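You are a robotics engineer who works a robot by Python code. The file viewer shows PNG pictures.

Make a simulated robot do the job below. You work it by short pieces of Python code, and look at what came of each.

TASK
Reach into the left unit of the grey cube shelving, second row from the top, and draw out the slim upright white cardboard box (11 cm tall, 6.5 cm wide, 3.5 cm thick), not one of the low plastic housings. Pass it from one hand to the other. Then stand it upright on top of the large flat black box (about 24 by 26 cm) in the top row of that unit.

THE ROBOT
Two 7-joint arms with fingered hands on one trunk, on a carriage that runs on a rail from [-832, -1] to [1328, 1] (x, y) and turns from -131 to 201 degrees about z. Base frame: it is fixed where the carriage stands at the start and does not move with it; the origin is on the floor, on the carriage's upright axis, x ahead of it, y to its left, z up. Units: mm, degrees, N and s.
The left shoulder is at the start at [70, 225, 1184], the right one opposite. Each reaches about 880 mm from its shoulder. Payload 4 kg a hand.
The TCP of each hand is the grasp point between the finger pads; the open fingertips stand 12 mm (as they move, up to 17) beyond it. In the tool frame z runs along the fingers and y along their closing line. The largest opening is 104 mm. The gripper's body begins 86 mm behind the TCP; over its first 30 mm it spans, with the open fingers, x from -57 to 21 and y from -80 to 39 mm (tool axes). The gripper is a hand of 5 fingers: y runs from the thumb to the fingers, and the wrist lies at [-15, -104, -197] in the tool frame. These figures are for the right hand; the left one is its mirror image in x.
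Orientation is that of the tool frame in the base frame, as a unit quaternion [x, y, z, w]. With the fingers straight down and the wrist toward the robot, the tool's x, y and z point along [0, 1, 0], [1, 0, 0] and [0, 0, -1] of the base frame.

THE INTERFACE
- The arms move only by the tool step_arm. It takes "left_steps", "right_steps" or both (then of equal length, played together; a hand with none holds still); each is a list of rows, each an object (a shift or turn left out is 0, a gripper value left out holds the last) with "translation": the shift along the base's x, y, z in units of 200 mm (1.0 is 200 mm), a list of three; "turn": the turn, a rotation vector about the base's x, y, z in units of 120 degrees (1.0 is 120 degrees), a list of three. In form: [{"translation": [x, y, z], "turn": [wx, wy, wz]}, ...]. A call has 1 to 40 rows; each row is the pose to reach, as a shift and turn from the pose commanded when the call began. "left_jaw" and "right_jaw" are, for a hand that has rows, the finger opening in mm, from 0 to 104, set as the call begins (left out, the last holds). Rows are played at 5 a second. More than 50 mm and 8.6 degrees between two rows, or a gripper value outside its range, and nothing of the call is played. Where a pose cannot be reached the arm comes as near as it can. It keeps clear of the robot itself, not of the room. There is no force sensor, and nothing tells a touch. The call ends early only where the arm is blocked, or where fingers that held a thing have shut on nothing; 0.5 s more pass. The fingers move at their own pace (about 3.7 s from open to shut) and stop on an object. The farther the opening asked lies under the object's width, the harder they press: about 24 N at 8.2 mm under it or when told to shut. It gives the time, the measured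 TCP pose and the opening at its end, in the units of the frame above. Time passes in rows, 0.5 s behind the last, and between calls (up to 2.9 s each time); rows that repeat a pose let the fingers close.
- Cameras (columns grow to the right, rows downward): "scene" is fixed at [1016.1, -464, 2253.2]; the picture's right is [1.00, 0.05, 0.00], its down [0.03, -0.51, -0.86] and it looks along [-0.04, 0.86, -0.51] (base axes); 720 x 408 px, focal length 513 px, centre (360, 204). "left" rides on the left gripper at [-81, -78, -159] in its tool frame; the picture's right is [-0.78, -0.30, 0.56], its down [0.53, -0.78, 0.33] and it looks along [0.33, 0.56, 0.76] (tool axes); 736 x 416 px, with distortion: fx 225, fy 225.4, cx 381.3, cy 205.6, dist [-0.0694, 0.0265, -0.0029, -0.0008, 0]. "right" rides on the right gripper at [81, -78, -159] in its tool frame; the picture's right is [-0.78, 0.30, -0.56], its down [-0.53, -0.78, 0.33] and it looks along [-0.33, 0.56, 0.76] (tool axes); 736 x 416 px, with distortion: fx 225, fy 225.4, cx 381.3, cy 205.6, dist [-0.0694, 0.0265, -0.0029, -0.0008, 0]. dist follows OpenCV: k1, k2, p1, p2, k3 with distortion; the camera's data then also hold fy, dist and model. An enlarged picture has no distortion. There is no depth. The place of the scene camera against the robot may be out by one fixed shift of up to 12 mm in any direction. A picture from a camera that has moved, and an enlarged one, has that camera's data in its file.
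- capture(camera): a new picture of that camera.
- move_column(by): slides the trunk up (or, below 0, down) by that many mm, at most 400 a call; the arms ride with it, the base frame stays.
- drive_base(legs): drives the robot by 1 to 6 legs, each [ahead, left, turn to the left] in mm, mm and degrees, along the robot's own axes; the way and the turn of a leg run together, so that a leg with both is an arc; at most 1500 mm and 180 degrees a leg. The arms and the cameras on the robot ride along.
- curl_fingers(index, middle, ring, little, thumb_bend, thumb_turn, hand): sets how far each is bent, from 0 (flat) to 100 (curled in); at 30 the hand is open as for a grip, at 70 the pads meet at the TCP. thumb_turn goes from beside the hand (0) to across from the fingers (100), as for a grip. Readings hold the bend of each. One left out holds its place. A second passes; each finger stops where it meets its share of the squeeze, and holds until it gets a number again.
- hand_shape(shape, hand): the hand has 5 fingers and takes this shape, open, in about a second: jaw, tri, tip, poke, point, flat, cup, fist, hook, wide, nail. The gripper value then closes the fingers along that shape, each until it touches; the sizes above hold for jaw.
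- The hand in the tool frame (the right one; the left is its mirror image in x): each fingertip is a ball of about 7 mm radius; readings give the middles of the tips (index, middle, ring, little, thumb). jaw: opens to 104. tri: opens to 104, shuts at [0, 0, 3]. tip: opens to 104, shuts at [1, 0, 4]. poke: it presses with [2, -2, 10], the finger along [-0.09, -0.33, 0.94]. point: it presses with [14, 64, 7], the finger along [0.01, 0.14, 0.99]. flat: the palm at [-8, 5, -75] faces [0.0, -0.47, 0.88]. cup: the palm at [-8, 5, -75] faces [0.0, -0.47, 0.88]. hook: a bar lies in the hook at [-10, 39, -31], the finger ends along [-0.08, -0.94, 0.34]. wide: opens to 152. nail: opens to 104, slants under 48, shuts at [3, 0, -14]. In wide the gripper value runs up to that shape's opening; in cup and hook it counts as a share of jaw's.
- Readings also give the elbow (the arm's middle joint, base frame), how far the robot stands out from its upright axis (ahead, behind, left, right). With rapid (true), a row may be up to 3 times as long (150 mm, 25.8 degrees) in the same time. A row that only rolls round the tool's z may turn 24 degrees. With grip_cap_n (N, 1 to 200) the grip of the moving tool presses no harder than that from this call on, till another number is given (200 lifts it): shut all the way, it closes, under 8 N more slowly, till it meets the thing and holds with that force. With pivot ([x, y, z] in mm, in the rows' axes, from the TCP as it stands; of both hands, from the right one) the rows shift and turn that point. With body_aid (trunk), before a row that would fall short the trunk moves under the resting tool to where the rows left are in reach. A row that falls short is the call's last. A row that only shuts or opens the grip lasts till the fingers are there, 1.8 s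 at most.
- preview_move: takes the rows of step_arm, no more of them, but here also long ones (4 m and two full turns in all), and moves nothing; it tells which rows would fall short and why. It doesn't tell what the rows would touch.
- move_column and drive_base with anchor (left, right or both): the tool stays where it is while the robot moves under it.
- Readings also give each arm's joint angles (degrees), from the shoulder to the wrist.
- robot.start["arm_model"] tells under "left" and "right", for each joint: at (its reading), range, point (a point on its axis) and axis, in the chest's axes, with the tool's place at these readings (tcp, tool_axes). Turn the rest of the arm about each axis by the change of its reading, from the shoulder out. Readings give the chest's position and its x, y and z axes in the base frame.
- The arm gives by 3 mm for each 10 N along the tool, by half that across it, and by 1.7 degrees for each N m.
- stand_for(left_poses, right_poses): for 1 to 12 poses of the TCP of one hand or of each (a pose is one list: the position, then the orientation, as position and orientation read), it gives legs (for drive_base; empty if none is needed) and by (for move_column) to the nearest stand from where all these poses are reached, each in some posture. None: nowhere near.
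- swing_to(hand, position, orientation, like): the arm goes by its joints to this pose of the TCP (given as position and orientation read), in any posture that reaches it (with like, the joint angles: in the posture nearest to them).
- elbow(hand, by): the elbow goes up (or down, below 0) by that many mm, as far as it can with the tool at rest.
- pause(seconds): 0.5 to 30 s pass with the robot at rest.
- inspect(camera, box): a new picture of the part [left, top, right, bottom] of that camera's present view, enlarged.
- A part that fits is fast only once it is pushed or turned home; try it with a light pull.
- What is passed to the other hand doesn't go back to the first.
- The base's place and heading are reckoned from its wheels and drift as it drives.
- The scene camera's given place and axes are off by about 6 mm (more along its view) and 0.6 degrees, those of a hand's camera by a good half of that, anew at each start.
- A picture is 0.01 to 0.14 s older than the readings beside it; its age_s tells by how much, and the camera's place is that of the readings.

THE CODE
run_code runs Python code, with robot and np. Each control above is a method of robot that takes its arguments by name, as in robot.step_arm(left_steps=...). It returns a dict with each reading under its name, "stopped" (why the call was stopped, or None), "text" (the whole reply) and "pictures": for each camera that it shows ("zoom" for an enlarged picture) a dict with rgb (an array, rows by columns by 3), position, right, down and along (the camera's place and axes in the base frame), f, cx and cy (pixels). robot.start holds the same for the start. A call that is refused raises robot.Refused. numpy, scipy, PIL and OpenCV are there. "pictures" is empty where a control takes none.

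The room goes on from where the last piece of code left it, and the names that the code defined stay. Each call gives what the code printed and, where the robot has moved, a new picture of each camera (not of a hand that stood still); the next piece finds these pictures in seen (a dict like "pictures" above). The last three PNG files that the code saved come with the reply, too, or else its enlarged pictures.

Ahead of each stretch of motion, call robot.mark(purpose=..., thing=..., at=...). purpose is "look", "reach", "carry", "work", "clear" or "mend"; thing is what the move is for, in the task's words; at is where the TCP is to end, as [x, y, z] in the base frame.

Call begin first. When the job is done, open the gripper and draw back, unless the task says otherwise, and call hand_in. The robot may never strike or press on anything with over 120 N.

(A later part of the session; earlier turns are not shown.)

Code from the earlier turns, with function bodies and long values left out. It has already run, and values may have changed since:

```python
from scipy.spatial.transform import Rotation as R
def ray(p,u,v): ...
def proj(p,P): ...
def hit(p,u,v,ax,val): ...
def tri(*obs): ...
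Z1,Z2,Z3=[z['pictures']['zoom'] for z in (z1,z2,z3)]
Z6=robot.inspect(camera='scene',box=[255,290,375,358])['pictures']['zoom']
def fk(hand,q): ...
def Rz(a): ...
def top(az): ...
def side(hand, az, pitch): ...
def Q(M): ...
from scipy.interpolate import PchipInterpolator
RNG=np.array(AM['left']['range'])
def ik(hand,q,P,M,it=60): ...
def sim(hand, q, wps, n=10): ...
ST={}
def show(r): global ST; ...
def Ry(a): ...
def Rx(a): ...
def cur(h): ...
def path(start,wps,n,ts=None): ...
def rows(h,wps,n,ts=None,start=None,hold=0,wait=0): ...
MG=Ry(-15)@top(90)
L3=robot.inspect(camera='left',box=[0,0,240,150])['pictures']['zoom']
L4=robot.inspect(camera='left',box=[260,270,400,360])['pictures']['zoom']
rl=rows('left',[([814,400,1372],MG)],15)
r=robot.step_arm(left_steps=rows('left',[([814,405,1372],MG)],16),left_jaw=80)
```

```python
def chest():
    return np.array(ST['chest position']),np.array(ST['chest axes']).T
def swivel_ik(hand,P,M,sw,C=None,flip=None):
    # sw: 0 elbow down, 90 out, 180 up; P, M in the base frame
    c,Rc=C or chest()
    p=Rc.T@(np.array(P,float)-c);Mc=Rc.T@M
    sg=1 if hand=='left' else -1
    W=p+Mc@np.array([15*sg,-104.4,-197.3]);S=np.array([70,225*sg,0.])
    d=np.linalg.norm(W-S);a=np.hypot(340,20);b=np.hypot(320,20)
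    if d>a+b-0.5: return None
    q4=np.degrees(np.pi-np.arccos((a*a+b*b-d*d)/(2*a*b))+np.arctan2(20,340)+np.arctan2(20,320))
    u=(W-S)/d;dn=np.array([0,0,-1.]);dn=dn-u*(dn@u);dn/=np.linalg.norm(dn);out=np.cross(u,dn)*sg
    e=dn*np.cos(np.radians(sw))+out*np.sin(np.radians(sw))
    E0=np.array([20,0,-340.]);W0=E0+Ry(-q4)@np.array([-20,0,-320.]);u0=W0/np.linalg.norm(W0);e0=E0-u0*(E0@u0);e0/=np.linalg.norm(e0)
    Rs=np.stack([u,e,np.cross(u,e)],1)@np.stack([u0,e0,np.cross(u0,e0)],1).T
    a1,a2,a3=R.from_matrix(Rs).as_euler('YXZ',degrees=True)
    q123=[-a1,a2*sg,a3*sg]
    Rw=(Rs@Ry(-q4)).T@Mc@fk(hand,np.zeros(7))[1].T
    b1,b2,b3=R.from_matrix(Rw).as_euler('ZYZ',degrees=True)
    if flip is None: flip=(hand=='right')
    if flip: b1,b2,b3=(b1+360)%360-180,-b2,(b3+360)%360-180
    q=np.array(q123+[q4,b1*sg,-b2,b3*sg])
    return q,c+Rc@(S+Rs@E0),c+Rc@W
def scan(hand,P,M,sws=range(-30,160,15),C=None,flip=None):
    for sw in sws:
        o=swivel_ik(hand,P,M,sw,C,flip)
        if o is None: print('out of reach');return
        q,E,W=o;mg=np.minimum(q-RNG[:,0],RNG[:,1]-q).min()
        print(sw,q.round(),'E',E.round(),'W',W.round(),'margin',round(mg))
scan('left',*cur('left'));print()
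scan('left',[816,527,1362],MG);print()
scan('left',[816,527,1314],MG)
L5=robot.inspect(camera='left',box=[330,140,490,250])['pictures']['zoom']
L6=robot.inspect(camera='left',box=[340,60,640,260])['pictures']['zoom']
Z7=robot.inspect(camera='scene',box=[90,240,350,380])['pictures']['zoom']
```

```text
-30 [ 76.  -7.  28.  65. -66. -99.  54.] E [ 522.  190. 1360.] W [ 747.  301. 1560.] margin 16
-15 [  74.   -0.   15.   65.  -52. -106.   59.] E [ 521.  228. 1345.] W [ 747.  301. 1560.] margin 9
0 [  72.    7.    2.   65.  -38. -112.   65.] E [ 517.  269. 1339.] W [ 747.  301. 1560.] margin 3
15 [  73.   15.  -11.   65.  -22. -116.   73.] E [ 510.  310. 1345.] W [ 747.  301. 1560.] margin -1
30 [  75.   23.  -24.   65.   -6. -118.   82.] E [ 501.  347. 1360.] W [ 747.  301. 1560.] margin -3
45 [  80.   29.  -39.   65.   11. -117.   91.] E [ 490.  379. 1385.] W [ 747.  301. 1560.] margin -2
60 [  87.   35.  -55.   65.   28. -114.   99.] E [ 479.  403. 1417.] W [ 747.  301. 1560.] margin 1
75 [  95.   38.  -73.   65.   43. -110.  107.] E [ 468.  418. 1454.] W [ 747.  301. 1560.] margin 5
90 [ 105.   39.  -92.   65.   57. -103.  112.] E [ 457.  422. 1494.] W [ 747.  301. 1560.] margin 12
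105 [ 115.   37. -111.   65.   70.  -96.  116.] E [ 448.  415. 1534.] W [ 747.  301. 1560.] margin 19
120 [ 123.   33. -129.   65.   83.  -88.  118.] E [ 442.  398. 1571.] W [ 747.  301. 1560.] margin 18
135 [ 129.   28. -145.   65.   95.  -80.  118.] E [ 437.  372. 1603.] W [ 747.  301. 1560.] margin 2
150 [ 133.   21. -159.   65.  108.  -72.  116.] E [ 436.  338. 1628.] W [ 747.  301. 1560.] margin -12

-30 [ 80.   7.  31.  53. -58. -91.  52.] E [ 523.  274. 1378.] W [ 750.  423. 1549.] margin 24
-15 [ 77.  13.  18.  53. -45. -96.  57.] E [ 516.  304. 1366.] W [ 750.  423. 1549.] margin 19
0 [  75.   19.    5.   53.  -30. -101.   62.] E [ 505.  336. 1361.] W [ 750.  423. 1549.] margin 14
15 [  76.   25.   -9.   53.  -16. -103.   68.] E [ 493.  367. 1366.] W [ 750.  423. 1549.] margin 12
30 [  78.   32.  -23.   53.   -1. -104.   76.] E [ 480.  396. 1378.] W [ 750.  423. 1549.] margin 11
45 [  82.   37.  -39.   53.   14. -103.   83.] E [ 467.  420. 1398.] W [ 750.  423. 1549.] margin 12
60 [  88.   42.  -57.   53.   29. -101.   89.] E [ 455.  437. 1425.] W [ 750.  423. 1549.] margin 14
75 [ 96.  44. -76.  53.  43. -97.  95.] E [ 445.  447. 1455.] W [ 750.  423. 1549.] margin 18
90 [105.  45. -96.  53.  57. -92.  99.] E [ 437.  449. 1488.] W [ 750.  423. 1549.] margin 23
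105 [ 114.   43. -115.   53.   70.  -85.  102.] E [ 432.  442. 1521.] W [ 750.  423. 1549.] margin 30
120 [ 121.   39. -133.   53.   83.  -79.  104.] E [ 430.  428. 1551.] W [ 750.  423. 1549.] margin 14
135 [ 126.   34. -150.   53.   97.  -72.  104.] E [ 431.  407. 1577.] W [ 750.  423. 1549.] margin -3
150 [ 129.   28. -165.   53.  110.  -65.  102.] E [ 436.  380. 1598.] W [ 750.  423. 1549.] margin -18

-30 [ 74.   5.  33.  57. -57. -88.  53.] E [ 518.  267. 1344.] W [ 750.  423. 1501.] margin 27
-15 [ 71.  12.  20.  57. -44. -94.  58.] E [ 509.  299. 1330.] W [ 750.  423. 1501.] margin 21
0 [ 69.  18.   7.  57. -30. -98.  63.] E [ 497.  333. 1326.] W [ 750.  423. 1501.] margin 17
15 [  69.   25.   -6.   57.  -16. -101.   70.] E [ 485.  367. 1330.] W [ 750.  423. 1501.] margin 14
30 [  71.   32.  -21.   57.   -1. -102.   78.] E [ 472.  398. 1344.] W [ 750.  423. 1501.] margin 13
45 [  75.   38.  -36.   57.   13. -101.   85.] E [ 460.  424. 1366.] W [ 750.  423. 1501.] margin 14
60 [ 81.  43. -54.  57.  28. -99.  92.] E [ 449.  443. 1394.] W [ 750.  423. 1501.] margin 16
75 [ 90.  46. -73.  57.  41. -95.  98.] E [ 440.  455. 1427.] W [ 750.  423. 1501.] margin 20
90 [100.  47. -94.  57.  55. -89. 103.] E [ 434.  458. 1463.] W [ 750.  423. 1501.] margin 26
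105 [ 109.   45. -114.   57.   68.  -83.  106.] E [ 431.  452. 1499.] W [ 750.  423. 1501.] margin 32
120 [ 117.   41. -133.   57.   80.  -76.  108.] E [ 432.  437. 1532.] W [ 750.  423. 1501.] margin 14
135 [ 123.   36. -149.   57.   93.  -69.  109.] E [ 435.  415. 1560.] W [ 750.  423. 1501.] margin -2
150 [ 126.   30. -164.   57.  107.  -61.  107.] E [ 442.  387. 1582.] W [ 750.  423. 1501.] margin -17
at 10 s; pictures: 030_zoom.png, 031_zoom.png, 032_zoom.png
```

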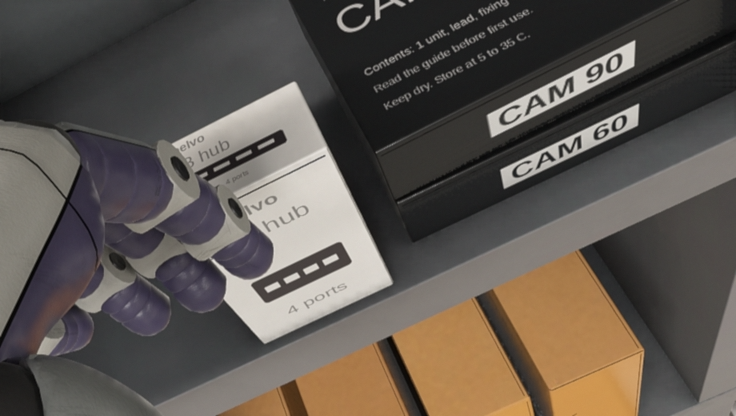

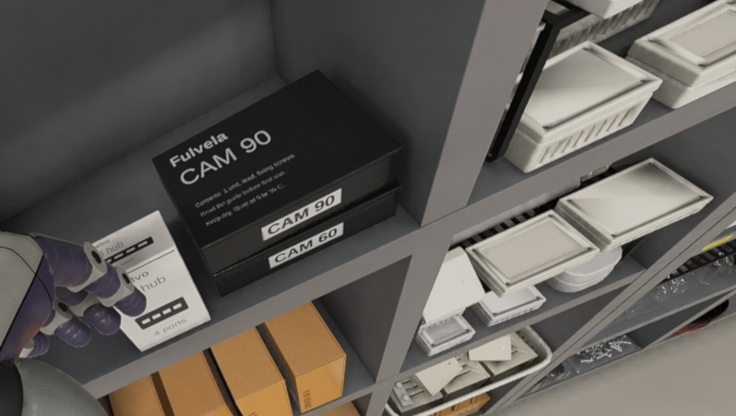

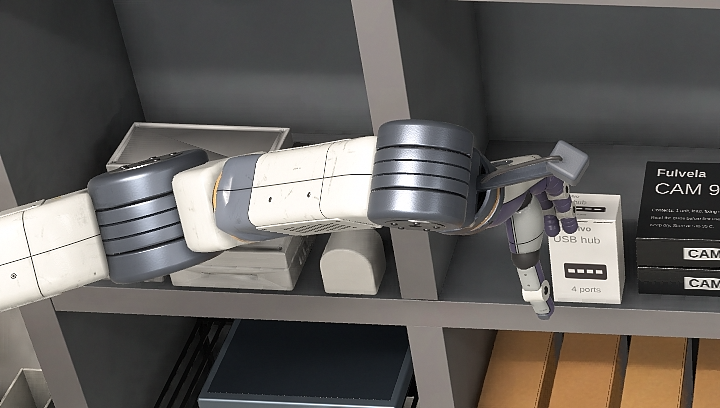

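```python
from scipy.optimize import least_squares
BC={a+b+c:np.array([{'L':-32.5,'R':32.5}[b],{'F':-17.5,'B':17.5}[a],{'B':0,'T':110}[c]]) for a in 'FB' for b in 'LR' for c in 'BT'}
def fitbox(obs,x0):
    def res(x): return np.concatenate([(proj(p,x[:3]+Rz(x[3])@BC[k])[0]-np.array(uv))/p['f']*np.linalg.norm(p['position']-x[:3]) for p,k,uv in obs])
    o=least_squares(res,x0);return o.x.round(1),o.fun.round(1)
o5=[(L5,'FLB',(265,344)),(L5,'FRB',(393,284)),(L5,'FRT',(326,147)),(L5,'BRT',(296,81))]
o4=[(L4,'FLB',(386,273)),(L4,'FRB',(366,135)),(L4,'BLB',(335,300))]
o6=[(Z6,'FLB',(211,331)),(Z6,'FRB',(355,336)),(Z6,'FLT',(194,150)),(Z6,'FRT',(344,155)),(Z6,'BRT',(355,101)),(Z6,'BLT',(206,95))]
x0=[811,529,1220,0]
for o in (o5,o4+o5,o6,o5+o6): print(fitbox(o,x0))
print('cam top FL',tri((Z6,388,193),(L5,376,151)),'shelf/div',tri((Z1,599,361),(L6,419,226)))
pl,Ml=cur('left')
tips=pl+np.array(ST['left_fingertips'])@Ml.T
print(proj(L5,tips),proj(Z7,tips))
```

```text
(array([ 815.7,  524.2, 1207.1,    0.1]), array([-0.3, -0.2, -0.1, -0.2,  0.8,  0.5, -0.5, -0.2]))
(array([ 814.8,  524.7, 1210.6,   -2.1]), array([ 2.2, -0.5,  2.6, -3.1,  1.8, -3.2, -3.4, -2.3, -2. , -0.3, -2.1, -0.4, -1.8, -2.2]))
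(array([ 808.8,  541.9, 1209.7,    0.2]), array([ 0.4,  0.3, -0.1,  0.4,  0.1, -0.1, -0.4, -0. , -0.8, -0.6,  0.7, -0.1]))
(array([ 816.7,  505.2, 1241.1,   -3.5]), array([ -6.5,   1.6,   1.1,   2.4,  -2.1,  -5.2,  -2.5, -11. ,  -0.8,   4.1,   0.3,   7.6,  -1.5,   0.9,  -0.2,   4.2,   2. ,   2.7,   1.8,   0.1]))
cam top FL (array([ 863.4,  489.7, 1329.6]), [2.6, 2.6]) shelf/div (array([1017.2,  495.3, 1230.3]), [3.6, 3.6])
[[242.011 228.279]
 [191.796 264.525]
 [137.521 287.03 ]
 [ 61.317 306.121]
 [357.383 610.676]] [[576.874 232.375]
 [558.066 235.658]
 [540.109 233.844]
 [517.889 226.8  ]
 [552.678 314.889]]
at 10 s; pictures: none, as the robot has not moved
```

```python
robot.mark(purpose='reach',thing='slim upright white cardboard box',at=[822,530,1305])
rl=rows('left',[([818,505,1360],MG),([821,529,1338],MG),([822,530,1305],MG)],14)
print(path(cur('left'),[([818,505,1360],MG),([821,529,1338],MG),([822,530,1305],MG)],14)[0].round())
r=robot.step_arm(left_steps=rl);show(r)
L7=robot.inspect(camera='left',box=[290,150,500,350])['pictures']['zoom']
Z8=robot.inspect(camera='scene',box=[230,270,390,360])['pictures']['zoom']
```

```text
left rows 14 max step 16.5 mm 0.0 deg
[[ 813.  411. 1374.]
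 [ 813.  421. 1374.]
 [ 813.  432. 1373.]
 [ 814.  446. 1372.]
 [ 815.  461. 1370.]
 [ 816.  476. 1367.]
 [ 817.  490. 1364.]
 [ 818.  504. 1360.]
 [ 819.  519. 1353.]
 [ 821.  528. 1341.]
 [ 821.  529. 1330.]
 [ 822.  530. 1319.]
 [ 822.  530. 1310.]
 [ 822.  530. 1305.]]
stopped: None t 12.8
left [823.8, 529.5, 1303.6] [0.0, 0.991, 0.001, 0.131] gap 78.1 q [79.4, 41.2, -50.8, 54.6, 24.7, -97.7, 90.9] elbow [452.2, 437.1, 1385.5]
right [570.5, 32.2, 1427.7] [0.707, 0.707, -0.001, 0.0] gap 103.5 q [130.3, 16.6, -94.0, 108.4, -88.0, 86.1, -88.4] elbow [444.8, -302.4, 1635.5]
base [117.7, 0.3, -0.0] chest [119.7, -0.9, 1422.5] out [1428.0, 1172.0, 602.0, 359.0]
at 13 s; pictures: scene, left, 034_zoom.png, 035_zoom.png
```

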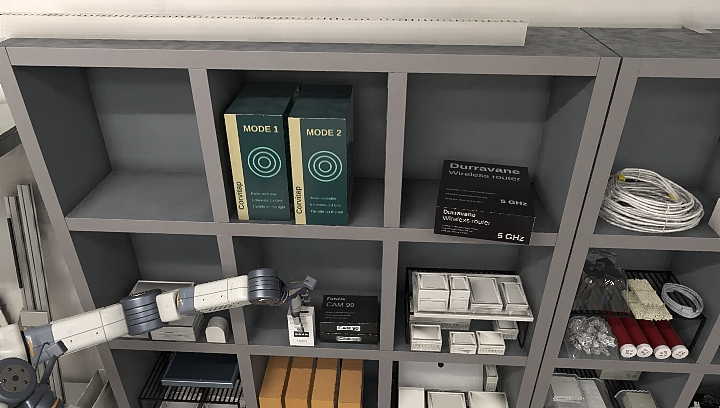

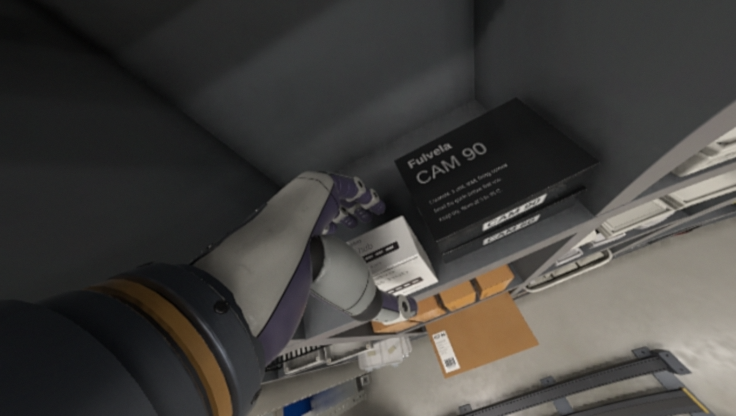

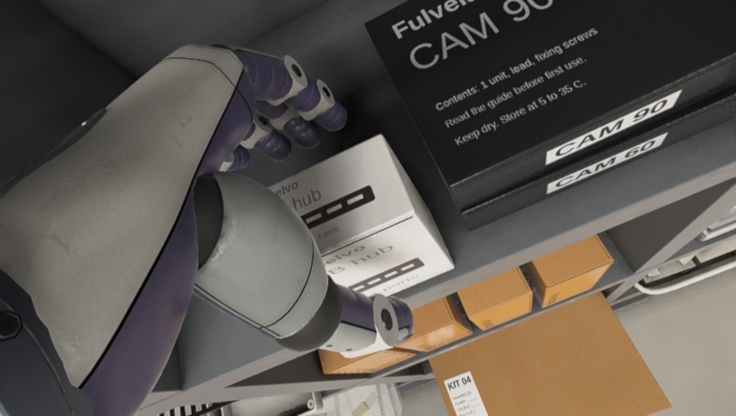

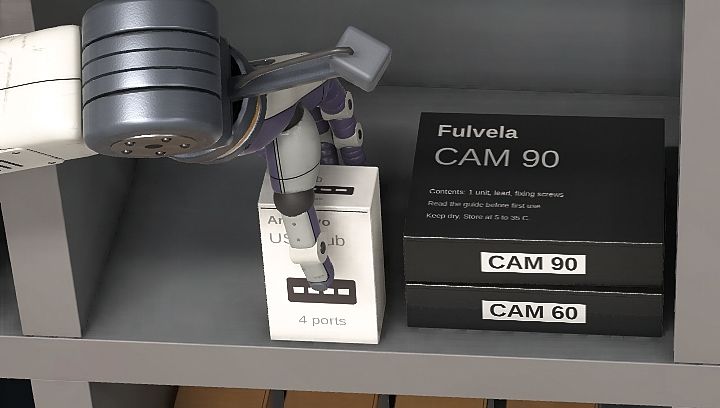

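```python
o7=[(L7,'BRT',(382,134)),(L7,'FRT',(414,210)),(L7,'FRB',(455,267))]
print(fitbox(o7,x0),fitbox(o7+o5,x0))
print(tri((L7,382,134),(L5,296,81)),tri((L7,414,210),(L5,326,147)),tri((L7,455,267),(L5,393,284)),'camtop',tri((L7,450,185),(L5,376,151)))
pl,Ml=cur('left')
tips=pl+np.array(ST['left_fingertips'])@Ml.T
print(tips,proj(L7,tips),proj(Z8,tips),L7['f'])
```

```text
(array([ 817.2,  523.1, 1207.2,   -0.2]), array([-0.2, -0.4,  0.7,  0.6, -0.8, -0.3])) (array([ 816.6,  522.8, 1208.8,   -0.4]), array([-1.4, -0.6, -0.7,  0.8, -1.5,  0. ,  0.2, -0.2,  1. ,  0.2,  2. ,  0.4,  0.8, -0.8]))
(array([ 849.1,  539.4, 1318.9]), [0.8, 0.8]) (array([ 848.7,  505.2, 1319.8]), [0.9, 0.9]) (array([ 849.3,  504.2, 1211.3]), [1.1, 1.1]) camtop (array([ 865.2,  521.7, 1283.1]), [0.8, 0.8])
[[ 830.364  577.007 1300.804]
 [ 813.51   576.612 1296.475]
 [ 797.604  577.005 1297.477]
 [ 778.571  576.785 1305.093]
 [ 825.224  481.206 1300.57 ]] [[327.986 104.442]
 [301.131 123.849]
 [272.058 135.912]
 [231.195 146.164]
 [389.064 309.283]] [[364.624 169.479]
 [337.063 174.38 ]
 [310.828 171.754]
 [278.549 161.338]
 [333.144 285.406]] 451.2
at 13 s; pictures: none, as the robot has not moved
```

```python
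robot.mark(purpose='reach',thing='slim upright white cardboard box',at=[823,528,1304])
r=robot.step_arm(left_steps=[{'translation':[0,-1.5/200,0]}]*10,left_jaw=28,grip_cap_n=15);show(r)
print(r['left_fingertips'],r['left_bend'])
L8=robot.inspect(camera='left',box=[310,170,470,320])['pictures']['zoom']
Z9=robot.inspect(camera='scene',box=[240,280,380,360])['pictures']['zoom']
```

```text
stopped: None t 15.2
left [822.9, 528.2, 1304.0] [0.001, 0.991, 0.002, 0.131] gap 28.5 q [79.4, 41.0, -50.8, 54.6, 24.6, -97.8, 91.0] elbow [456.5, 437.8, 1387.2]
right [570.3, 32.1, 1427.8] [0.707, 0.707, -0.001, 0.0] gap 103.5 q [130.3, 16.6, -94.0, 108.4, -88.0, 86.1, -88.4] elbow [444.8, -302.4, 1635.5]
base [117.6, 0.3, -0.0] chest [119.4, -1.0, 1422.5] out [1428.0, 1172.0, 586.0, 360.0]
[[-6.0, 20.4, 3.9], [10.7, 20.6, 4.3], [28.2, 20.2, 1.3], [43.1, 18.3, -11.9], [-0.4, -25.1, 2.3]] [59.0, 59.0, 60.0, 64.0, 57.0, 100.0]
at 15 s; pictures: scene, left, 038_zoom.png, 039_zoom.png
```

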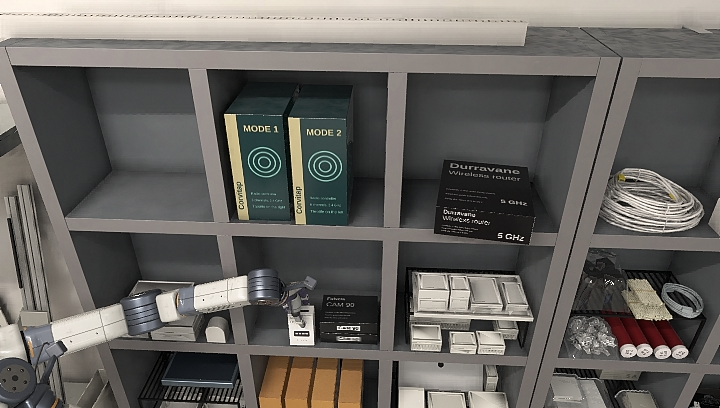

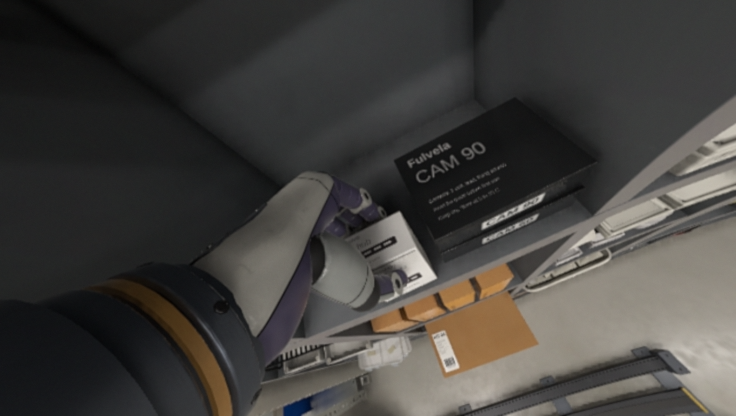

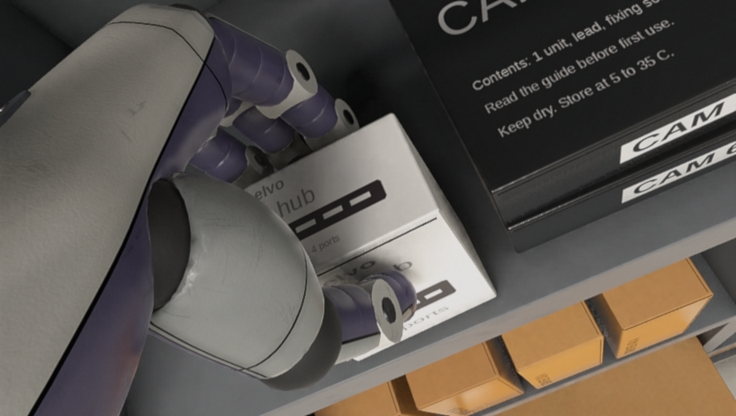

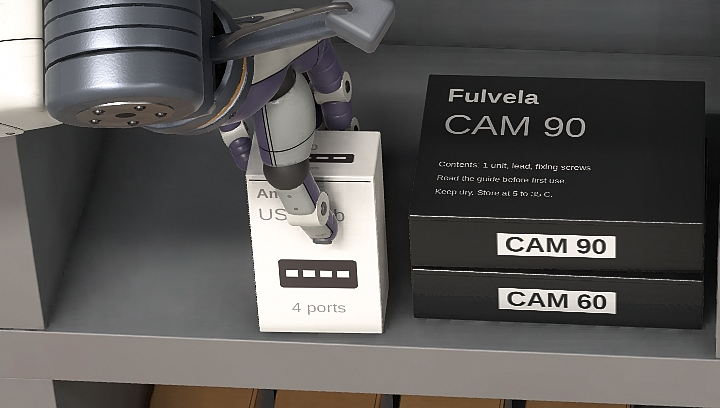

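```python
def corr(p,dr,dd,da=0):
    q=dict(p);q['position']=np.array(p['position'])-dr*np.array(p['right'])-dd*np.array(p['down'])-da*np.array(p['along']);return q
cl=lambda p:corr(p,1.4,5.0)
cs=lambda p:corr(p,-7.5,-4.8)
def fit6(obs,p0,M0=np.eye(3),w=0.02):
    p0=np.array(p0,float)
    def res(x):
        M=R.from_rotvec(np.radians(x[3:])).as_matrix()@M0
        return np.concatenate([(proj(p,x[:3]+M@BC[k])[0]-np.array(uv))/p['f']*np.linalg.norm(p['position']-x[:3]) for p,k,uv in obs]+[w*x[3:]])
    o=least_squares(res,np.r_[p0,0,0,0]);print('fit',o.x.round(1),'res',o.fun[:-3].round(1))
    return o.x[:3],R.from_rotvec(np.radians(o.x[3:])).as_matrix()@M0
o8=[(cl(L8),'BRT',(393,112)),(cl(L8),'FRT',(437,209)),(cl(L8),'FRB',(496,296))]
o9=[(cs(Z9),'FLB',(260,331)),(cs(Z9),'FRB',(383,333)),(cs(Z9),'FRT',(375,176)),(cs(Z9),'BRT',(381,131)),(cs(Z9),'FLT',(246,175))]
pb,Mb=fit6(o8+o9,[818,528,1213])
pl,Ml=cur('left')
tips=pl+np.array(ST['left_fingertips'])@Ml.T
print((tips-pb)@Mb)
print(robot.capture(camera='left')['text'])
```

```text
fit [ 818.6  528.4 1218.8   -0.2   -0.2    0.8] res [ 0.2 -3.2  2.   0.3  1.  -1.2 -0.8  0.5 -0.7  1.1 -2.1  1.  -1.  -0.3 -1.8 -0.1]
[[ 11.697  19.731  83.107]
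 [ -4.333  20.228  78.428]
 [-22.02   20.128  76.825]
 [-39.842  18.451  85.736]
 [  5.133 -25.668  82.87 ]]
taken
at 15 s; pictures: none, as the robot has not moved
```

```python
for k,a,b,z in (('BRT',(382,134),(393,112),1319),('FRT',(414,210),(437,209),1319),('FRB',(455,267),(496,296),1209)):
    print(k,hit(L7,*a,2,z),hit(L8,*b,2,z))
print('cam',hit(L7,450,185,2,1283),hit(L8,491,194,2,1283))
for k,a,b,z in (('FLB',(211,331),(260,331),1222),('FRB',(355,336),(383,333),1222),('FRT',(344,155),(375,176),1332),('BRT',(355,101),(381,131),1332),('FLT',(194,150),(246,175),1332)):
    print(k,hit(Z6,*a,2,z),hit(Z9,*b,2,z))
L9=robot.inspect(camera='left',box=[345,190,445,300])['pictures']['zoom']
```

```text
BRT [ 849.925  539.122 1319.   ] [ 848.083  544.6   1319.   ]
FRT [ 849.561  505.301 1319.   ] [ 848.617  510.897 1319.   ]
FRB [ 850.263  504.56  1209.   ] [ 848.874  508.105 1209.   ]
cam [ 865.977  521.666 1283.   ] [ 864.215  521.91  1283.   ]
FLB [ 778.737  513.164 1222.   ] [ 779.184  514.142 1222.   ]
FRB [ 843.408  513.476 1222.   ] [ 844.007  516.039 1222.   ]
FRT [ 843.995  511.534 1332.   ] [ 844.923  516.457 1332.   ]
BRT [ 844.395  545.3   1332.   ] [ 843.706  549.677 1332.   ]
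FLT [ 779.448  511.308 1332.   ] [ 779.82   513.863 1332.   ]
at 15 s; pictures: 042_zoom.png
```

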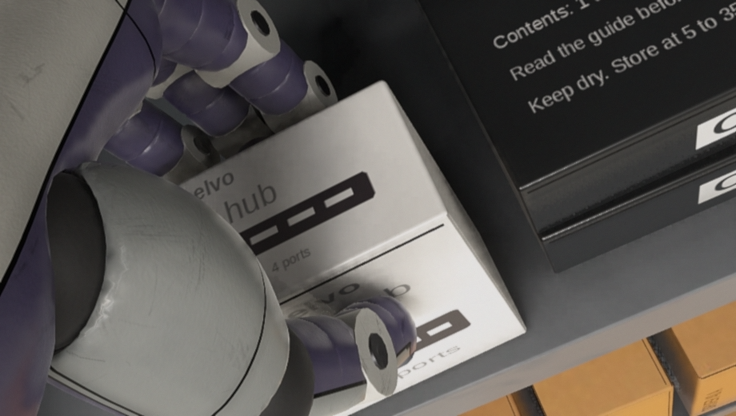

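```python
pl,Ml=cur('left')
pb,Mb=np.array([818.5,527.0,1213]),Rz(2)@Rx(-1)
TL=(Mb.T@(pl-pb),Mb.T@Ml)   # left TCP in the box frame
TR=(np.array([0,-3,68.]),side('right',90,7))
def segd(a,b,c,d):
    t=np.linspace(0,1,15)[:,None];A=a+(b-a)*t;B=c+(d-c)*t
    return np.linalg.norm(A[:,None]-B[None],axis=2).min()
def caps(hand,P,M,E,W,C=None):
    c,Rc=C or chest();sg=1 if hand=='left' else -1
    T=lambda x,y,z:P+M@np.array([-sg*x,y,z])
    return dict(up=(c+Rc@np.array([70,225*sg,0]),E,58),fore=(E,W,52),hand=(W,T(-17,-10,-100),42),cam=(T(86,-86,-170),T(40,-90,-170),28),thumb=(T(0,-55,-95),T(0,-50,-40),20))
def clear(A,B):
    return min((round(segd(a[0],a[1],b[0],b[1])-a[2]-b[2]),ka,kb) for ka,a in A.items() for kb,b in B.items())
def mg(q): return round(np.minimum(q-RNG[:,0],RNG[:,1]-q).min())
out=[]
import itertools
for x,y,z,yaw,tau,al in itertools.product((740,790),(260,320),(1340,1400),(-20,-10,0),(15,25,35),(0,10)):
    Mh=Rz(yaw)@Rx(al)@Ry(-tau);PL=np.array([x,y,z],float);ML=Mh@TL[1];B=PL-Mh@TL[0];PR=B+Mh@TR[0];MR=Mh@TR[1]
    Ls=[swivel_ik('left',PL,ML,sw) for sw in (20,55)];Rs=[swivel_ik('right',PR,MR,sw) for sw in (40,90)]
    if None in Ls or None in Rs: continue
    c=min(clear(caps('left',PL,ML,*l[1:]),caps('right',PR,MR,*r_[1:])) for l in Ls for r_ in Rs)
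    out.append((min(min(mg(l[0]) for l in Ls),min(mg(l[0]) for l in Rs),c[0]/2),(x,y,z,yaw,tau,al),[mg(l[0]) for l in Ls],[mg(l[0]) for l in Rs],c,Ls[1][1].round()))
out.sort(key=lambda o:-o[0])
for o in out[:25]:print(o)
```

```text
(11, (740, 260, 1340, -20, 35, 0), [11, 12], [18, 22], (22, 'thumb', 'hand'), array([ 406.,  445., 1280.]))
(11.0, (740, 260, 1340, -20, 35, 10), [17, 13], [15, 18], (22, 'thumb', 'hand'), array([ 405.,  437., 1268.]))
(11.0, (790, 260, 1340, -20, 35, 0), [18, 19], [14, 19], (22, 'thumb', 'hand'), array([ 425.,  431., 1290.]))
(11, (790, 260, 1340, -20, 35, 10), [23, 19], [11, 15], (22, 'thumb', 'hand'), array([ 424.,  424., 1278.]))
(11, (790, 260, 1400, -20, 35, 0), [11, 14], [14, 21], (22, 'thumb', 'hand'), array([ 445.,  428., 1327.]))
(10.0, (790, 260, 1400, -20, 35, 10), [17, 14], [12, 17], (20, 'fore', 'cam'), array([ 445.,  421., 1313.]))
(9, (740, 320, 1340, -10, 35, 0), [10, 9], [10, 14], (22, 'thumb', 'hand'), array([ 393.,  458., 1282.]))
(9, (790, 260, 1340, -20, 25, 0), [9, 11], [15, 20], (20, 'fore', 'cam'), array([ 446.,  419., 1311.]))
(9, (790, 260, 1340, -10, 35, 0), [13, 9], [15, 21], (22, 'thumb', 'hand'), array([ 445.,  408., 1293.]))
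(9, (790, 260, 1340, -10, 35, 10), [17, 9], [12, 16], (22, 'thumb', 'hand'), array([ 446.,  399., 1282.]))
(8, (740, 320, 1340, -20, 35, 0), [15, 20], [8, 12], (22, 'thumb', 'hand'), array([ 368.,  477., 1281.]))
(8, (740, 320, 1400, -20, 35, 0), [8, 15], [8, 13], (19, 'fore', 'cam'), array([ 392.,  478., 1320.]))
(8.0, (790, 260, 1340, -20, 25, 10), [14, 11], [12, 16], (16, 'fore', 'cam'), array([ 446.,  409., 1297.]))
(7, (740, 260, 1400, -20, 35, 10), [10, 7], [15, 20], (15, 'fore', 'cam'), array([ 430.,  434., 1305.]))
(6, (740, 320, 1340, -20, 25, 0), [6, 11], [8, 12], (14, 'fore', 'cam'), array([ 393.,  468., 1301.]))
(6, (740, 320, 1340, -10, 35, 10), [16, 9], [6, 9], (22, 'thumb', 'hand'), array([ 394.,  450., 1270.]))
(6, (790, 320, 1340, -10, 25, 0), [8, 9], [6, 11], (22, 'thumb', 'hand'), array([ 436.,  432., 1313.]))
(6, (790, 320, 1400, -10, 35, 0), [10, 11], [6, 11], (22, 'thumb', 'hand'), array([ 435.,  441., 1330.]))
(5.0, (740, 320, 1340, -20, 25, 10), [11, 11], [6, 8], (10, 'fore', 'cam'), array([ 394.,  460., 1287.]))
(5, (740, 320, 1340, -20, 35, 10), [21, 20], [5, 7], (21, 'fore', 'cam'), array([ 367.,  470., 1268.]))
(5, (740, 320, 1400, -20, 35, 10), [14, 15], [5, 9], (14, 'fore', 'cam'), array([ 392.,  471., 1305.]))
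(5, (740, 320, 1400, -10, 35, 10), [9, 5], [7, 12], (17, 'fore', 'cam'), array([ 418.,  448., 1307.]))
(5.0, (790, 260, 1400, -20, 25, 10), [8, 7], [12, 18], (10, 'fore', 'cam'), array([ 464.,  405., 1334.]))
(5, (790, 260, 1400, -10, 35, 0), [7, 5], [15, 22], (22, 'thumb', 'hand'), array([ 464.,  403., 1330.]))
(5, (790, 260, 1400, -10, 35, 10), [12, 5], [13, 18], (22, 'thumb', 'hand'), array([ 465.,  394., 1317.]))
at 15 s; pictures: none, as the robot has not moved
```

```python
TR=(np.array([0,-3,70.]),side('right',90,4))
def clear2(A,B):
    return min((round(segd(a[0],a[1],b[0],b[1])-a[2]-b[2]),ka,kb) for ka,a in A.items() for kb,b in B.items() if ka!='thumb')
out=[]
for x,y,z,yaw,tau,al in itertools.product((800,840,870),(120,170,220),(1330,1390),(-40,-30,-20),(20,30,40),(0,)):
    Mh=Rz(yaw)@Rx(al)@Ry(-tau);PL=np.array([x,y,z],float);ML=Mh@TL[1];B=PL-Mh@TL[0];PR=B+Mh@TR[0];MR=Mh@TR[1]
    Ls=[swivel_ik('left',PL,ML,sw) for sw in (35,65)];Rs=[swivel_ik('right',PR,MR,sw) for sw in (40,100)]
    if None in Ls or None in Rs: continue
    c=min(clear2(caps('left',PL,ML,*l[1:]),caps('right',PR,MR,*r_[1:])) for l in Ls for r_ in Rs)
    out.append((min(min(mg(l[0]) for l in Ls),min(mg(l[0]) for l in Rs),c[0]/2,(430-Ls[1][1][1])/2),(x,y,z,yaw,tau,al),[mg(l[0]) for l in Ls],[mg(l[0]) for l in Rs],c,Ls[1][1].round()))
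out.sort(key=lambda o:-o[0])
for o in out[:25]:print(o)
```

```text
(22.5, (840, 120, 1330, -30, 40, 0), [28, 29], [28, 34], (45, 'fore', 'cam'), array([ 479.,  373., 1325.]))
(22.5, (870, 120, 1330, -40, 40, 0), [39, 44], [23, 28], (45, 'fore', 'cam'), array([ 475.,  385., 1330.]))
(22.5, (870, 120, 1330, -30, 40, 0), [32, 34], [25, 31], (45, 'fore', 'cam'), array([ 487.,  361., 1331.]))
(22.5, (870, 120, 1330, -20, 40, 0), [25, 24], [25, 31], (45, 'fore', 'cam'), array([ 500.,  333., 1334.]))
(22.5, (870, 120, 1390, -30, 40, 0), [27, 30], [26, 33], (45, 'fore', 'cam'), array([ 498.,  357., 1365.]))
(22, (840, 120, 1390, -30, 40, 0), [22, 26], [28, 30], (44, 'fore', 'cam'), array([ 491.,  369., 1359.]))
(22, (840, 170, 1330, -20, 40, 0), [23, 23], [22, 27], (45, 'fore', 'cam'), array([ 474.,  383., 1325.]))
(np.float64(21.611101790661678), (800, 120, 1330, -30, 40, 0), [22, 24], [31, 33], (45, 'fore', 'cam'), array([ 470.,  387., 1318.]))
(21.5, (870, 120, 1330, -30, 30, 0), [24, 28], [25, 29], (43, 'fore', 'cam'), array([ 500.,  345., 1351.]))
(21, (870, 120, 1390, -40, 40, 0), [34, 41], [24, 21], (43, 'fore', 'cam'), array([ 486.,  381., 1364.]))
(21, (870, 120, 1390, -20, 40, 0), [21, 21], [26, 34], (45, 'fore', 'cam'), array([ 509.,  328., 1368.]))
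(20, (840, 120, 1330, -30, 30, 0), [20, 23], [28, 26], (43, 'fore', 'cam'), array([ 493.,  358., 1344.]))
(20, (870, 120, 1390, -30, 30, 0), [20, 25], [26, 22], (41, 'fore', 'cam'), array([ 508.,  338., 1386.]))
(20, (870, 170, 1330, -20, 30, 0), [20, 22], [20, 25], (44, 'fore', 'cam'), array([ 496.,  355., 1351.]))
(20, (870, 170, 1390, -20, 40, 0), [22, 24], [20, 26], (45, 'fore', 'cam'), array([ 494.,  366., 1365.]))
(19, (840, 120, 1330, -20, 40, 0), [20, 19], [28, 35], (45, 'fore', 'cam'), array([ 493.,  345., 1328.]))
(19, (870, 170, 1330, -30, 30, 0), [26, 31], [19, 24], (42, 'fore', 'cam'), array([ 483.,  380., 1349.]))
(19, (870, 170, 1390, -30, 30, 0), [21, 27], [19, 19], (40, 'fore', 'cam'), array([ 492.,  374., 1383.]))
(19, (870, 170, 1390, -30, 40, 0), [29, 34], [19, 25], (44, 'fore', 'cam'), array([ 480.,  392., 1363.]))
(np.float64(18.236537541906216), (840, 120, 1390, -40, 40, 0), [29, 36], [26, 19], (43, 'fore', 'cam'), array([ 478.,  394., 1358.]))
(np.float64(18.2215966807872), (840, 170, 1330, -30, 30, 0), [22, 27], [21, 24], (42, 'fore', 'cam'), array([ 474.,  394., 1342.]))
(18, (840, 170, 1390, -20, 40, 0), [18, 19], [23, 30], (45, 'fore', 'cam'), array([ 486.,  378., 1359.]))
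(18, (870, 120, 1330, -40, 30, 0), [31, 37], [23, 18], (41, 'fore', 'cam'), array([ 489.,  368., 1349.]))
(18, (870, 120, 1330, -30, 20, 0), [18, 22], [26, 18], (38, 'fore', 'cam'), array([ 511.,  323., 1371.]))
(18, (870, 120, 1330, -20, 30, 0), [18, 20], [26, 33], (45, 'fore', 'cam'), array([ 510.,  318., 1355.]))
at 15 s; pictures: none, as the robot has not moved
```

```python
Mh=Rz(-25)@Ry(-30);PL=np.array([850,170,1350.]);ML=Mh@TL[1];B=PL-Mh@TL[0];PR=B+Mh@TR[0];MR=Mh@TR[1]
PR0=PR-MR[:,2]*75
print(PR,PR0)
wl=[(pl+[-1,-6,14],Ml),(pl+[-2,-70,24],Ml),(PL,ML)];tsl=[0,0.07,0.24,1]
wr=[(PR0,MR)]
n=24
Pl,Vl=path(cur('left'),wl,n,tsl);Pr,Vr=path(cur('right'),wr,n-2)
Pr=np.vstack([Pr,Pr[-1:],Pr[-1:]]);Vr=np.vstack([Vr,Vr[-1:],Vr[-1:]])
for i in range(n):
    A=R.from_rotvec(Vl[i]).as_matrix()@cur('left')[1];Bm=R.from_rotvec(Vr[i]).as_matrix()@cur('right')[1]
    l=swivel_ik('left',Pl[i],A,55);rr=[swivel_ik('right',Pr[i],Bm,sw) for sw in (90,125)]
    print(i,Pl[i].round(),l[0].round(),l[1].round(),'|',rr[1][0].round(),min(clear2(caps('left',Pl[i],A,*l[1:]),caps('right',Pr[i],Bm,*x[1:])) for x in rr))
rl=rows('left',wl,n,tsl,wait=1);rr_=rows('right',wr,n-1,hold=2)
print(robot.preview_move(left_steps=rl,right_steps=rr_)['text'])
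```

```text
[ 854.995  164.959 1329.59 ] [ 821.005   98.257 1334.121]
0 [ 823.  528. 1307.] [ 79.  40. -48.  54.  22. -98.  90.] [ 456.  433. 1384.] | [ 136.   16. -101.  108.  -85.   79.  -88.] (244, 'up', 'cam')
1 [ 822.  526. 1312.] [ 79.  40. -48.  55.  22. -99.  90.] [ 456.  432. 1386.] | [ 136.   17. -102.  109.  -87.   76.  -87.] (247, 'up', 'cam')
2 [ 822.  523. 1317.] [ 80.  40. -48.  55.  23. -99.  90.] [ 457.  432. 1388.] | [ 136.   18. -103.  110.  -89.   73.  -85.] (250, 'up', 'cam')
3 [ 822.  517. 1320.] [  80.   40.  -48.   56.   22. -100.   90.] [ 458.  430. 1389.] | [ 135.   18. -104.  111.  -92.   70.  -82.] (255, 'up', 'cam')
4 [ 821.  503. 1323.] [  80.   39.  -48.   57.   22. -102.   91.] [ 460.  428. 1388.] | [ 135.   19. -106.  112.  -96.   66.  -79.] (259, 'up', 'cam')
5 [ 821.  484. 1325.] [  80.   38.  -48.   59.   22. -104.   93.] [ 463.  423. 1386.] | [ 134.   20. -108.  113. -101.   62.  -75.] (264, 'up', 'cam')
6 [ 821.  463. 1327.] [  79.   37.  -49.   61.   22. -107.   94.] [ 468.  417. 1384.] | [ 134.   21. -110.  114. -107.   57.  -70.] (267, 'up', 'cam')
7 [ 821.  444. 1330.] [  79.   36.  -49.   63.   22. -109.   96.] [ 472.  411. 1383.] | [ 132.   22. -113.  115. -114.   53.  -63.] (260, 'fore', 'cam')
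8 [ 821.  424. 1332.] [  79.   35.  -49.   65.   22. -110.   97.] [ 475.  405. 1382.] | [ 131.   22. -115.  115. -123.   50.  -55.] (246, 'fore', 'thumb')
9 [ 822.  403. 1334.] [  79.   33.  -49.   67.   22. -112.   99.] [ 479.  399. 1380.] | [ 129.   23. -118.  115. -134.   47.  -47.] (228, 'fore', 'thumb')
10 [ 823.  382. 1336.] [  79.   32.  -49.   69.   22. -113.  101.] [ 482.  393. 1378.] | [ 126.   22. -120.  115. -145.   45.  -37.] (209, 'fore', 'thumb')
11 [ 824.  360. 1338.] [  78.   31.  -49.   71.   22. -113.  102.] [ 484.  388. 1375.] | [ 124.   22. -122.  113. -156.   45.  -27.] (192, 'fore', 'thumb')
12 [ 826.  338. 1340.] [  78.   30.  -49.   74.   22. -113.  104.] [ 486.  383. 1371.] | [ 121.   21. -124.  111. -167.   45.  -17.] (176, 'fore', 'thumb')
13 [ 828.  317. 1342.] [  77.   30.  -49.   76.   22. -113.  106.] [ 488.  379. 1367.] | [ 118.   21. -125.  109. -178.   46.   -8.] (162, 'fore', 'thumb')
14 [ 830.  296. 1344.] [  76.   29.  -49.   79.   21. -112.  107.] [ 489.  375. 1363.] | [ 114.   19. -126.  106.  173.   48.    0.] (151, 'fore', 'thumb')
15 [ 833.  276. 1346.] [  75.   28.  -49.   81.   21. -110.  109.] [ 490.  371. 1358.] | [ 111.   18. -127.  102.  166.   50.    7.] (143, 'fore', 'thumb')
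16 [ 835.  256. 1347.] [  75.   28.  -49.   83.   20. -109.  110.] [ 490.  368. 1353.] | [ 108.   17. -128.   98.  160.   52.   13.] (136, 'fore', 'cam')
17 [ 838.  238. 1348.] [  74.   27.  -49.   85.   19. -107.  111.] [ 490.  365. 1348.] | [ 106.   15. -128.   95.  155.   54.   19.] (126, 'fore', 'cam')
18 [ 841.  222. 1349.] [  73.   27.  -49.   87.   19. -104.  112.] [ 490.  363. 1342.] | [ 103.   14. -128.   91.  151.   56.   23.] (118, 'fore', 'cam')
19 [ 843.  207. 1349.] [  72.   26.  -49.   89.   18. -102.  113.] [ 490.  361. 1337.] | [ 101.   12. -129.   88.  148.   57.   27.] (111, 'fore', 'cam')
20 [ 845.  194. 1350.] [  71.   26.  -50.   90.   17. -100.  114.] [ 489.  359. 1333.] | [ 100.   11. -129.   85.  146.   59.   29.] (105, 'fore', 'cam')
21 [ 847.  184. 1350.] [ 70.  26. -50.  91.  16. -98. 114.] [ 488.  358. 1328.] | [  99.   11. -129.   83.  145.   59.   31.] (98, 'hand', 'thumb')
22 [ 849.  175. 1350.] [ 70.  26. -50.  91.  15. -96. 115.] [ 488.  357. 1325.] | [  99.   11. -129.   83.  145.   59.   31.] (92, 'hand', 'thumb')
23 [ 850.  170. 1350.] [ 69.  25. -50.  92.  15. -95. 115.] [ 487.  356. 1323.] | [  99.   11. -129.   83.  145.   59.   31.] (88, 'hand', 'thumb')
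left rows 24 max step 21.8 mm 3.6 deg
right rows 23 max step 16.5 mm 5.2 deg
right hand would fall short: row 15, 16, 17, 18, 19, 20, 21, 22, 23, 24, 25 (row 15: joint 5 at its end (1 is at the shoulder); short by 15.0 mm and 5.0 degrees; another posture of the arm reaches the last pose; with body_aid the robot looks for a place from which the rows are in reach)
left fingertips at the last pose, as now bent (base frame): [[866.0, 185.0, 1352.0], [855.0, 191.0, 1340.0], [842.0, 196.0, 1330.0], [823.0, 203.0, 1328.0], [841.0, 146.0, 1347.0]]
right fingertips at the last pose, as now bent (base frame): [[865.0, 81.0, 1369.0], [874.0, 77.0, 1354.0], [879.0, 68.0, 1340.0], [875.0, 48.0, 1327.0], [776.0, 121.0, 1305.0]]
at 15 s; pictures: scene
```

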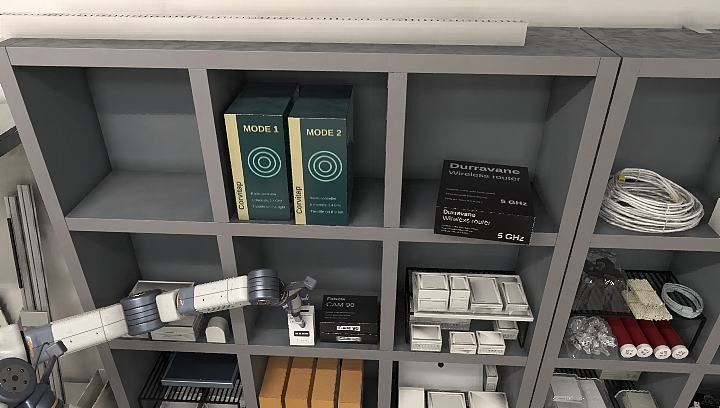

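```python
for fl in (True,False):
    print('flip',fl,'pre');scan('right',PR0,MR,range(0,130,20),flip=fl)
    print('grasp');scan('right',PR,MR,range(0,130,20),flip=fl)
for bx,hd,az in ((950,60,110),(950,70,120)):
  C2=(np.array([bx,0,1422.]),Rz(hd))
  for fl in (False,):
    print('preplace',bx,hd,az,fl);scan('right',[1290,400,1775],side('right',az,4),range(0,130,20),C2,fl)
    print('place');scan('right',[1250,570,1750],side('right',az,4),range(0,130,20),C2,fl)
```

```text
flip True pre
0 [  32.  -12.  -18.   83. -144.   15. -149.] E [ 383. -150. 1152.] W [ 656.  -43. 1281.] margin 11
20 [ 38.  -0. -33.  83. 172.  11. -89.] E [ 411. -214. 1164.] W [ 656.  -43. 1281.] margin -8
40 [ 46.  10. -49.  83. 138.  18. -39.] E [ 442. -267. 1198.] W [ 656.  -43. 1281.] margin 26
60 [ 57.  16. -67.  83. 130.  28. -15.] E [ 473. -304. 1250.] W [ 656.  -43. 1281.] margin 34
80 [ 70.  19. -86.  83. 131.  38.   1.] E [ 498. -320. 1314.] W [ 656.  -43. 1281.] margin 33
100 [  84.   18. -106.   83.  136.   48.   15.] E [ 516. -313. 1382.] W [ 656.  -43. 1281.] margin 28
120 [  96.   13. -124.   83.  143.   57.   28.] E [ 524. -284. 1446.] W [ 656.  -43. 1281.] margin 21
grasp
0 [  41.  -18.  -20.   65. -138.    6. -157.] E [ 413. -114. 1191.] W [ 690.   24. 1276.] margin 5
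20 [ 46.  -9. -36.  65. 127.   8. -46.] E [ 440. -162. 1201.] W [ 690.   24. 1276.] margin 14
40 [ 53.  -1. -52.  65. 117.  17. -18.] E [ 468. -202. 1228.] W [ 690.   24. 1276.] margin 22
60 [ 62.   4. -69.  65. 121.  27.  -4.] E [ 493. -230. 1269.] W [ 690.   24. 1276.] margin 27
80 [ 72.   6. -87.  65. 127.  36.   8.] E [ 514. -241. 1320.] W [ 690.   24. 1276.] margin 29
100 [  83.    5. -106.   65.  135.   44.   19.] E [ 526. -234. 1373.] W [ 690.   24. 1276.] margin 28
120 [  92.    0. -123.   65.  144.   52.   30.] E [ 530. -212. 1424.] W [ 690.   24. 1276.] margin 20
flip False pre
0 [ 32. -12. -18.  83.  36. -15.  31.] E [ 383. -150. 1152.] W [ 656.  -43. 1281.] margin 11
20 [ 38.  -0. -33.  83.  -8. -11.  91.] E [ 411. -214. 1164.] W [ 656.  -43. 1281.] margin 23
40 [ 46.  10. -49.  83. -42. -18. 141.] E [ 442. -267. 1198.] W [ 656.  -43. 1281.] margin 31
60 [ 57.  16. -67.  83. -50. -28. 165.] E [ 473. -304. 1250.] W [ 656.  -43. 1281.] margin 7
80 [  70.   19.  -86.   83.  -49.  -38. -179.] E [ 498. -320. 1314.] W [ 656.  -43. 1281.] margin -7
100 [  84.   18. -106.   83.  -44.  -48. -165.] E [ 516. -313. 1382.] W [ 656.  -43. 1281.] margin 7
120 [  96.   13. -124.   83.  -37.  -57. -152.] E [ 524. -284. 1446.] W [ 656.  -43. 1281.] margin 20
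grasp
0 [ 41. -18. -20.  65.  42.  -6.  23.] E [ 413. -114. 1191.] W [ 690.   24. 1276.] margin 5
20 [ 46.  -9. -36.  65. -53.  -8. 134.] E [ 440. -162. 1201.] W [ 690.   24. 1276.] margin 14
40 [ 53.  -1. -52.  65. -63. -17. 162.] E [ 468. -202. 1228.] W [ 690.   24. 1276.] margin 10
60 [ 62.   4. -69.  65. -59. -27. 176.] E [ 493. -230. 1269.] W [ 690.   24. 1276.] margin -4
80 [  72.    6.  -87.   65.  -53.  -36. -172.] E [ 514. -241. 1320.] W [ 690.   24. 1276.] margin 0
100 [  83.    5. -106.   65.  -45.  -44. -161.] E [ 526. -234. 1373.] W [ 690.   24. 1276.] margin 11
120 [  92.    0. -123.   65.  -36.  -52. -150.] E [ 530. -212. 1424.] W [ 690.   24. 1276.] margin 22
preplace 950 60 110 False
0 [  94.  -11.    1.  106.    2. -114.   88.] E [1290.  267. 1467.] W [1260.  178. 1774.] margin 1
20 [  96.    5.  -12.  106.   20. -111.  106.] E [1368.  227. 1476.] W [1260.  178. 1774.] margin 4
40 [ 101.   19.  -25.  106.   36. -103.  121.] E [1427.  168. 1501.] W [1260.  178. 1774.] margin 12
60 [110.  32. -42. 106.  49. -92. 133.] E [1462.   98. 1539.] W [1260.  178. 1774.] margin 23
80 [126.  42. -64. 106.  60. -78. 143.] E [1469.   24. 1586.] W [1260.  178. 1774.] margin 29
100 [147.  45. -91. 106.  69. -63. 150.] E [1445.  -44. 1635.] W [1260.  178. 1774.] margin 22
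120 [ 167.   41. -118.  106.   77.  -48.  156.] E [1395.  -98. 1682.] W [1260.  178. 1774.] margin 3
place
0 [ 89. -24.  -1.  84. -11. -86.  89.] E [1213.  287. 1434.] W [1220.  348. 1749.] margin -1
20 [ 90. -12. -15.  84.   2. -87. 103.] E [1283.  272. 1444.] W [1220.  348. 1749.] margin 11
40 [ 95.   0. -30.  84.  16. -85. 116.] E [1342.  244. 1471.] W [1220.  348. 1749.] margin 23
60 [103.  11. -46.  84.  29. -79. 129.] E [1384.  205. 1514.] W [1220.  348. 1749.] margin 34
80 [114.  18. -64.  84.  40. -72. 141.] E [1404.  160. 1566.] W [1220.  348. 1749.] margin 31
100 [128.  22. -84.  84.  51. -62. 151.] E [1400.  116. 1621.] W [1220.  348. 1749.] margin 21
120 [ 141.   21. -104.   84.   60.  -50.  160.] E [1371.   76. 1673.] W [1220.  348. 1749.] margin 12
preplace 950 70 120 False
0 [  96.   11.   -1.  109.   27. -116.   99.] E [1359.  277. 1475.] W [1299.  176. 1774.] margin -1
20 [  98.   27.  -14.  109.   43. -106.  113.] E [1428.  220. 1484.] W [1299.  176. 1774.] margin 9
40 [105.  41. -30. 109.  56. -93. 124.] E [1474.  148. 1507.] W [1299.  176. 1774.] margin 22
60 [121.  53. -54. 109.  66. -79. 132.] E [1494.   68. 1543.] W [1299.  176. 1774.] margin 35
80 [148.  58. -89. 109.  76. -63. 138.] E [1483.   -9. 1588.] W [1299.  176. 1774.] margin 22
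100 [ 175.   54. -124.  109.   84.  -46.  142.] E [1444.  -73. 1635.] W [1299.  176. 1774.] margin -5
120 [-169.   42. -148.  109.   95.  -30.  142.] E [1381. -119. 1679.] W [1299.  176. 1774.] margin -103
place
0 [ 88.  -8.  -0.  91.   4. -92.  88.] E [1254.  322. 1429.] W [1259.  346. 1749.] margin 15
20 [ 90.   5. -15.  91.  18. -89. 102.] E [1326.  298. 1439.] W [1259.  346. 1749.] margin 26
40 [ 95.  18. -30.  91.  31. -83. 115.] E [1386.  260. 1468.] W [1259.  346. 1749.] margin 32
60 [105.  29. -49.  91.  42. -74. 127.] E [1427.  211. 1512.] W [1259.  346. 1749.] margin 41
80 [119.  36. -71.  91.  52. -64. 138.] E [1443.  159. 1566.] W [1259.  346. 1749.] margin 34
100 [136.  38. -95.  91.  61. -51. 147.] E [1433.  109. 1623.] W [1259.  346. 1749.] margin 25
120 [ 152.   33. -119.   91.   68.  -38.  157.] E [1397.   66. 1677.] W [1259.  346. 1749.] margin 15
at 15 s; pictures: none, as the robot has not moved
```

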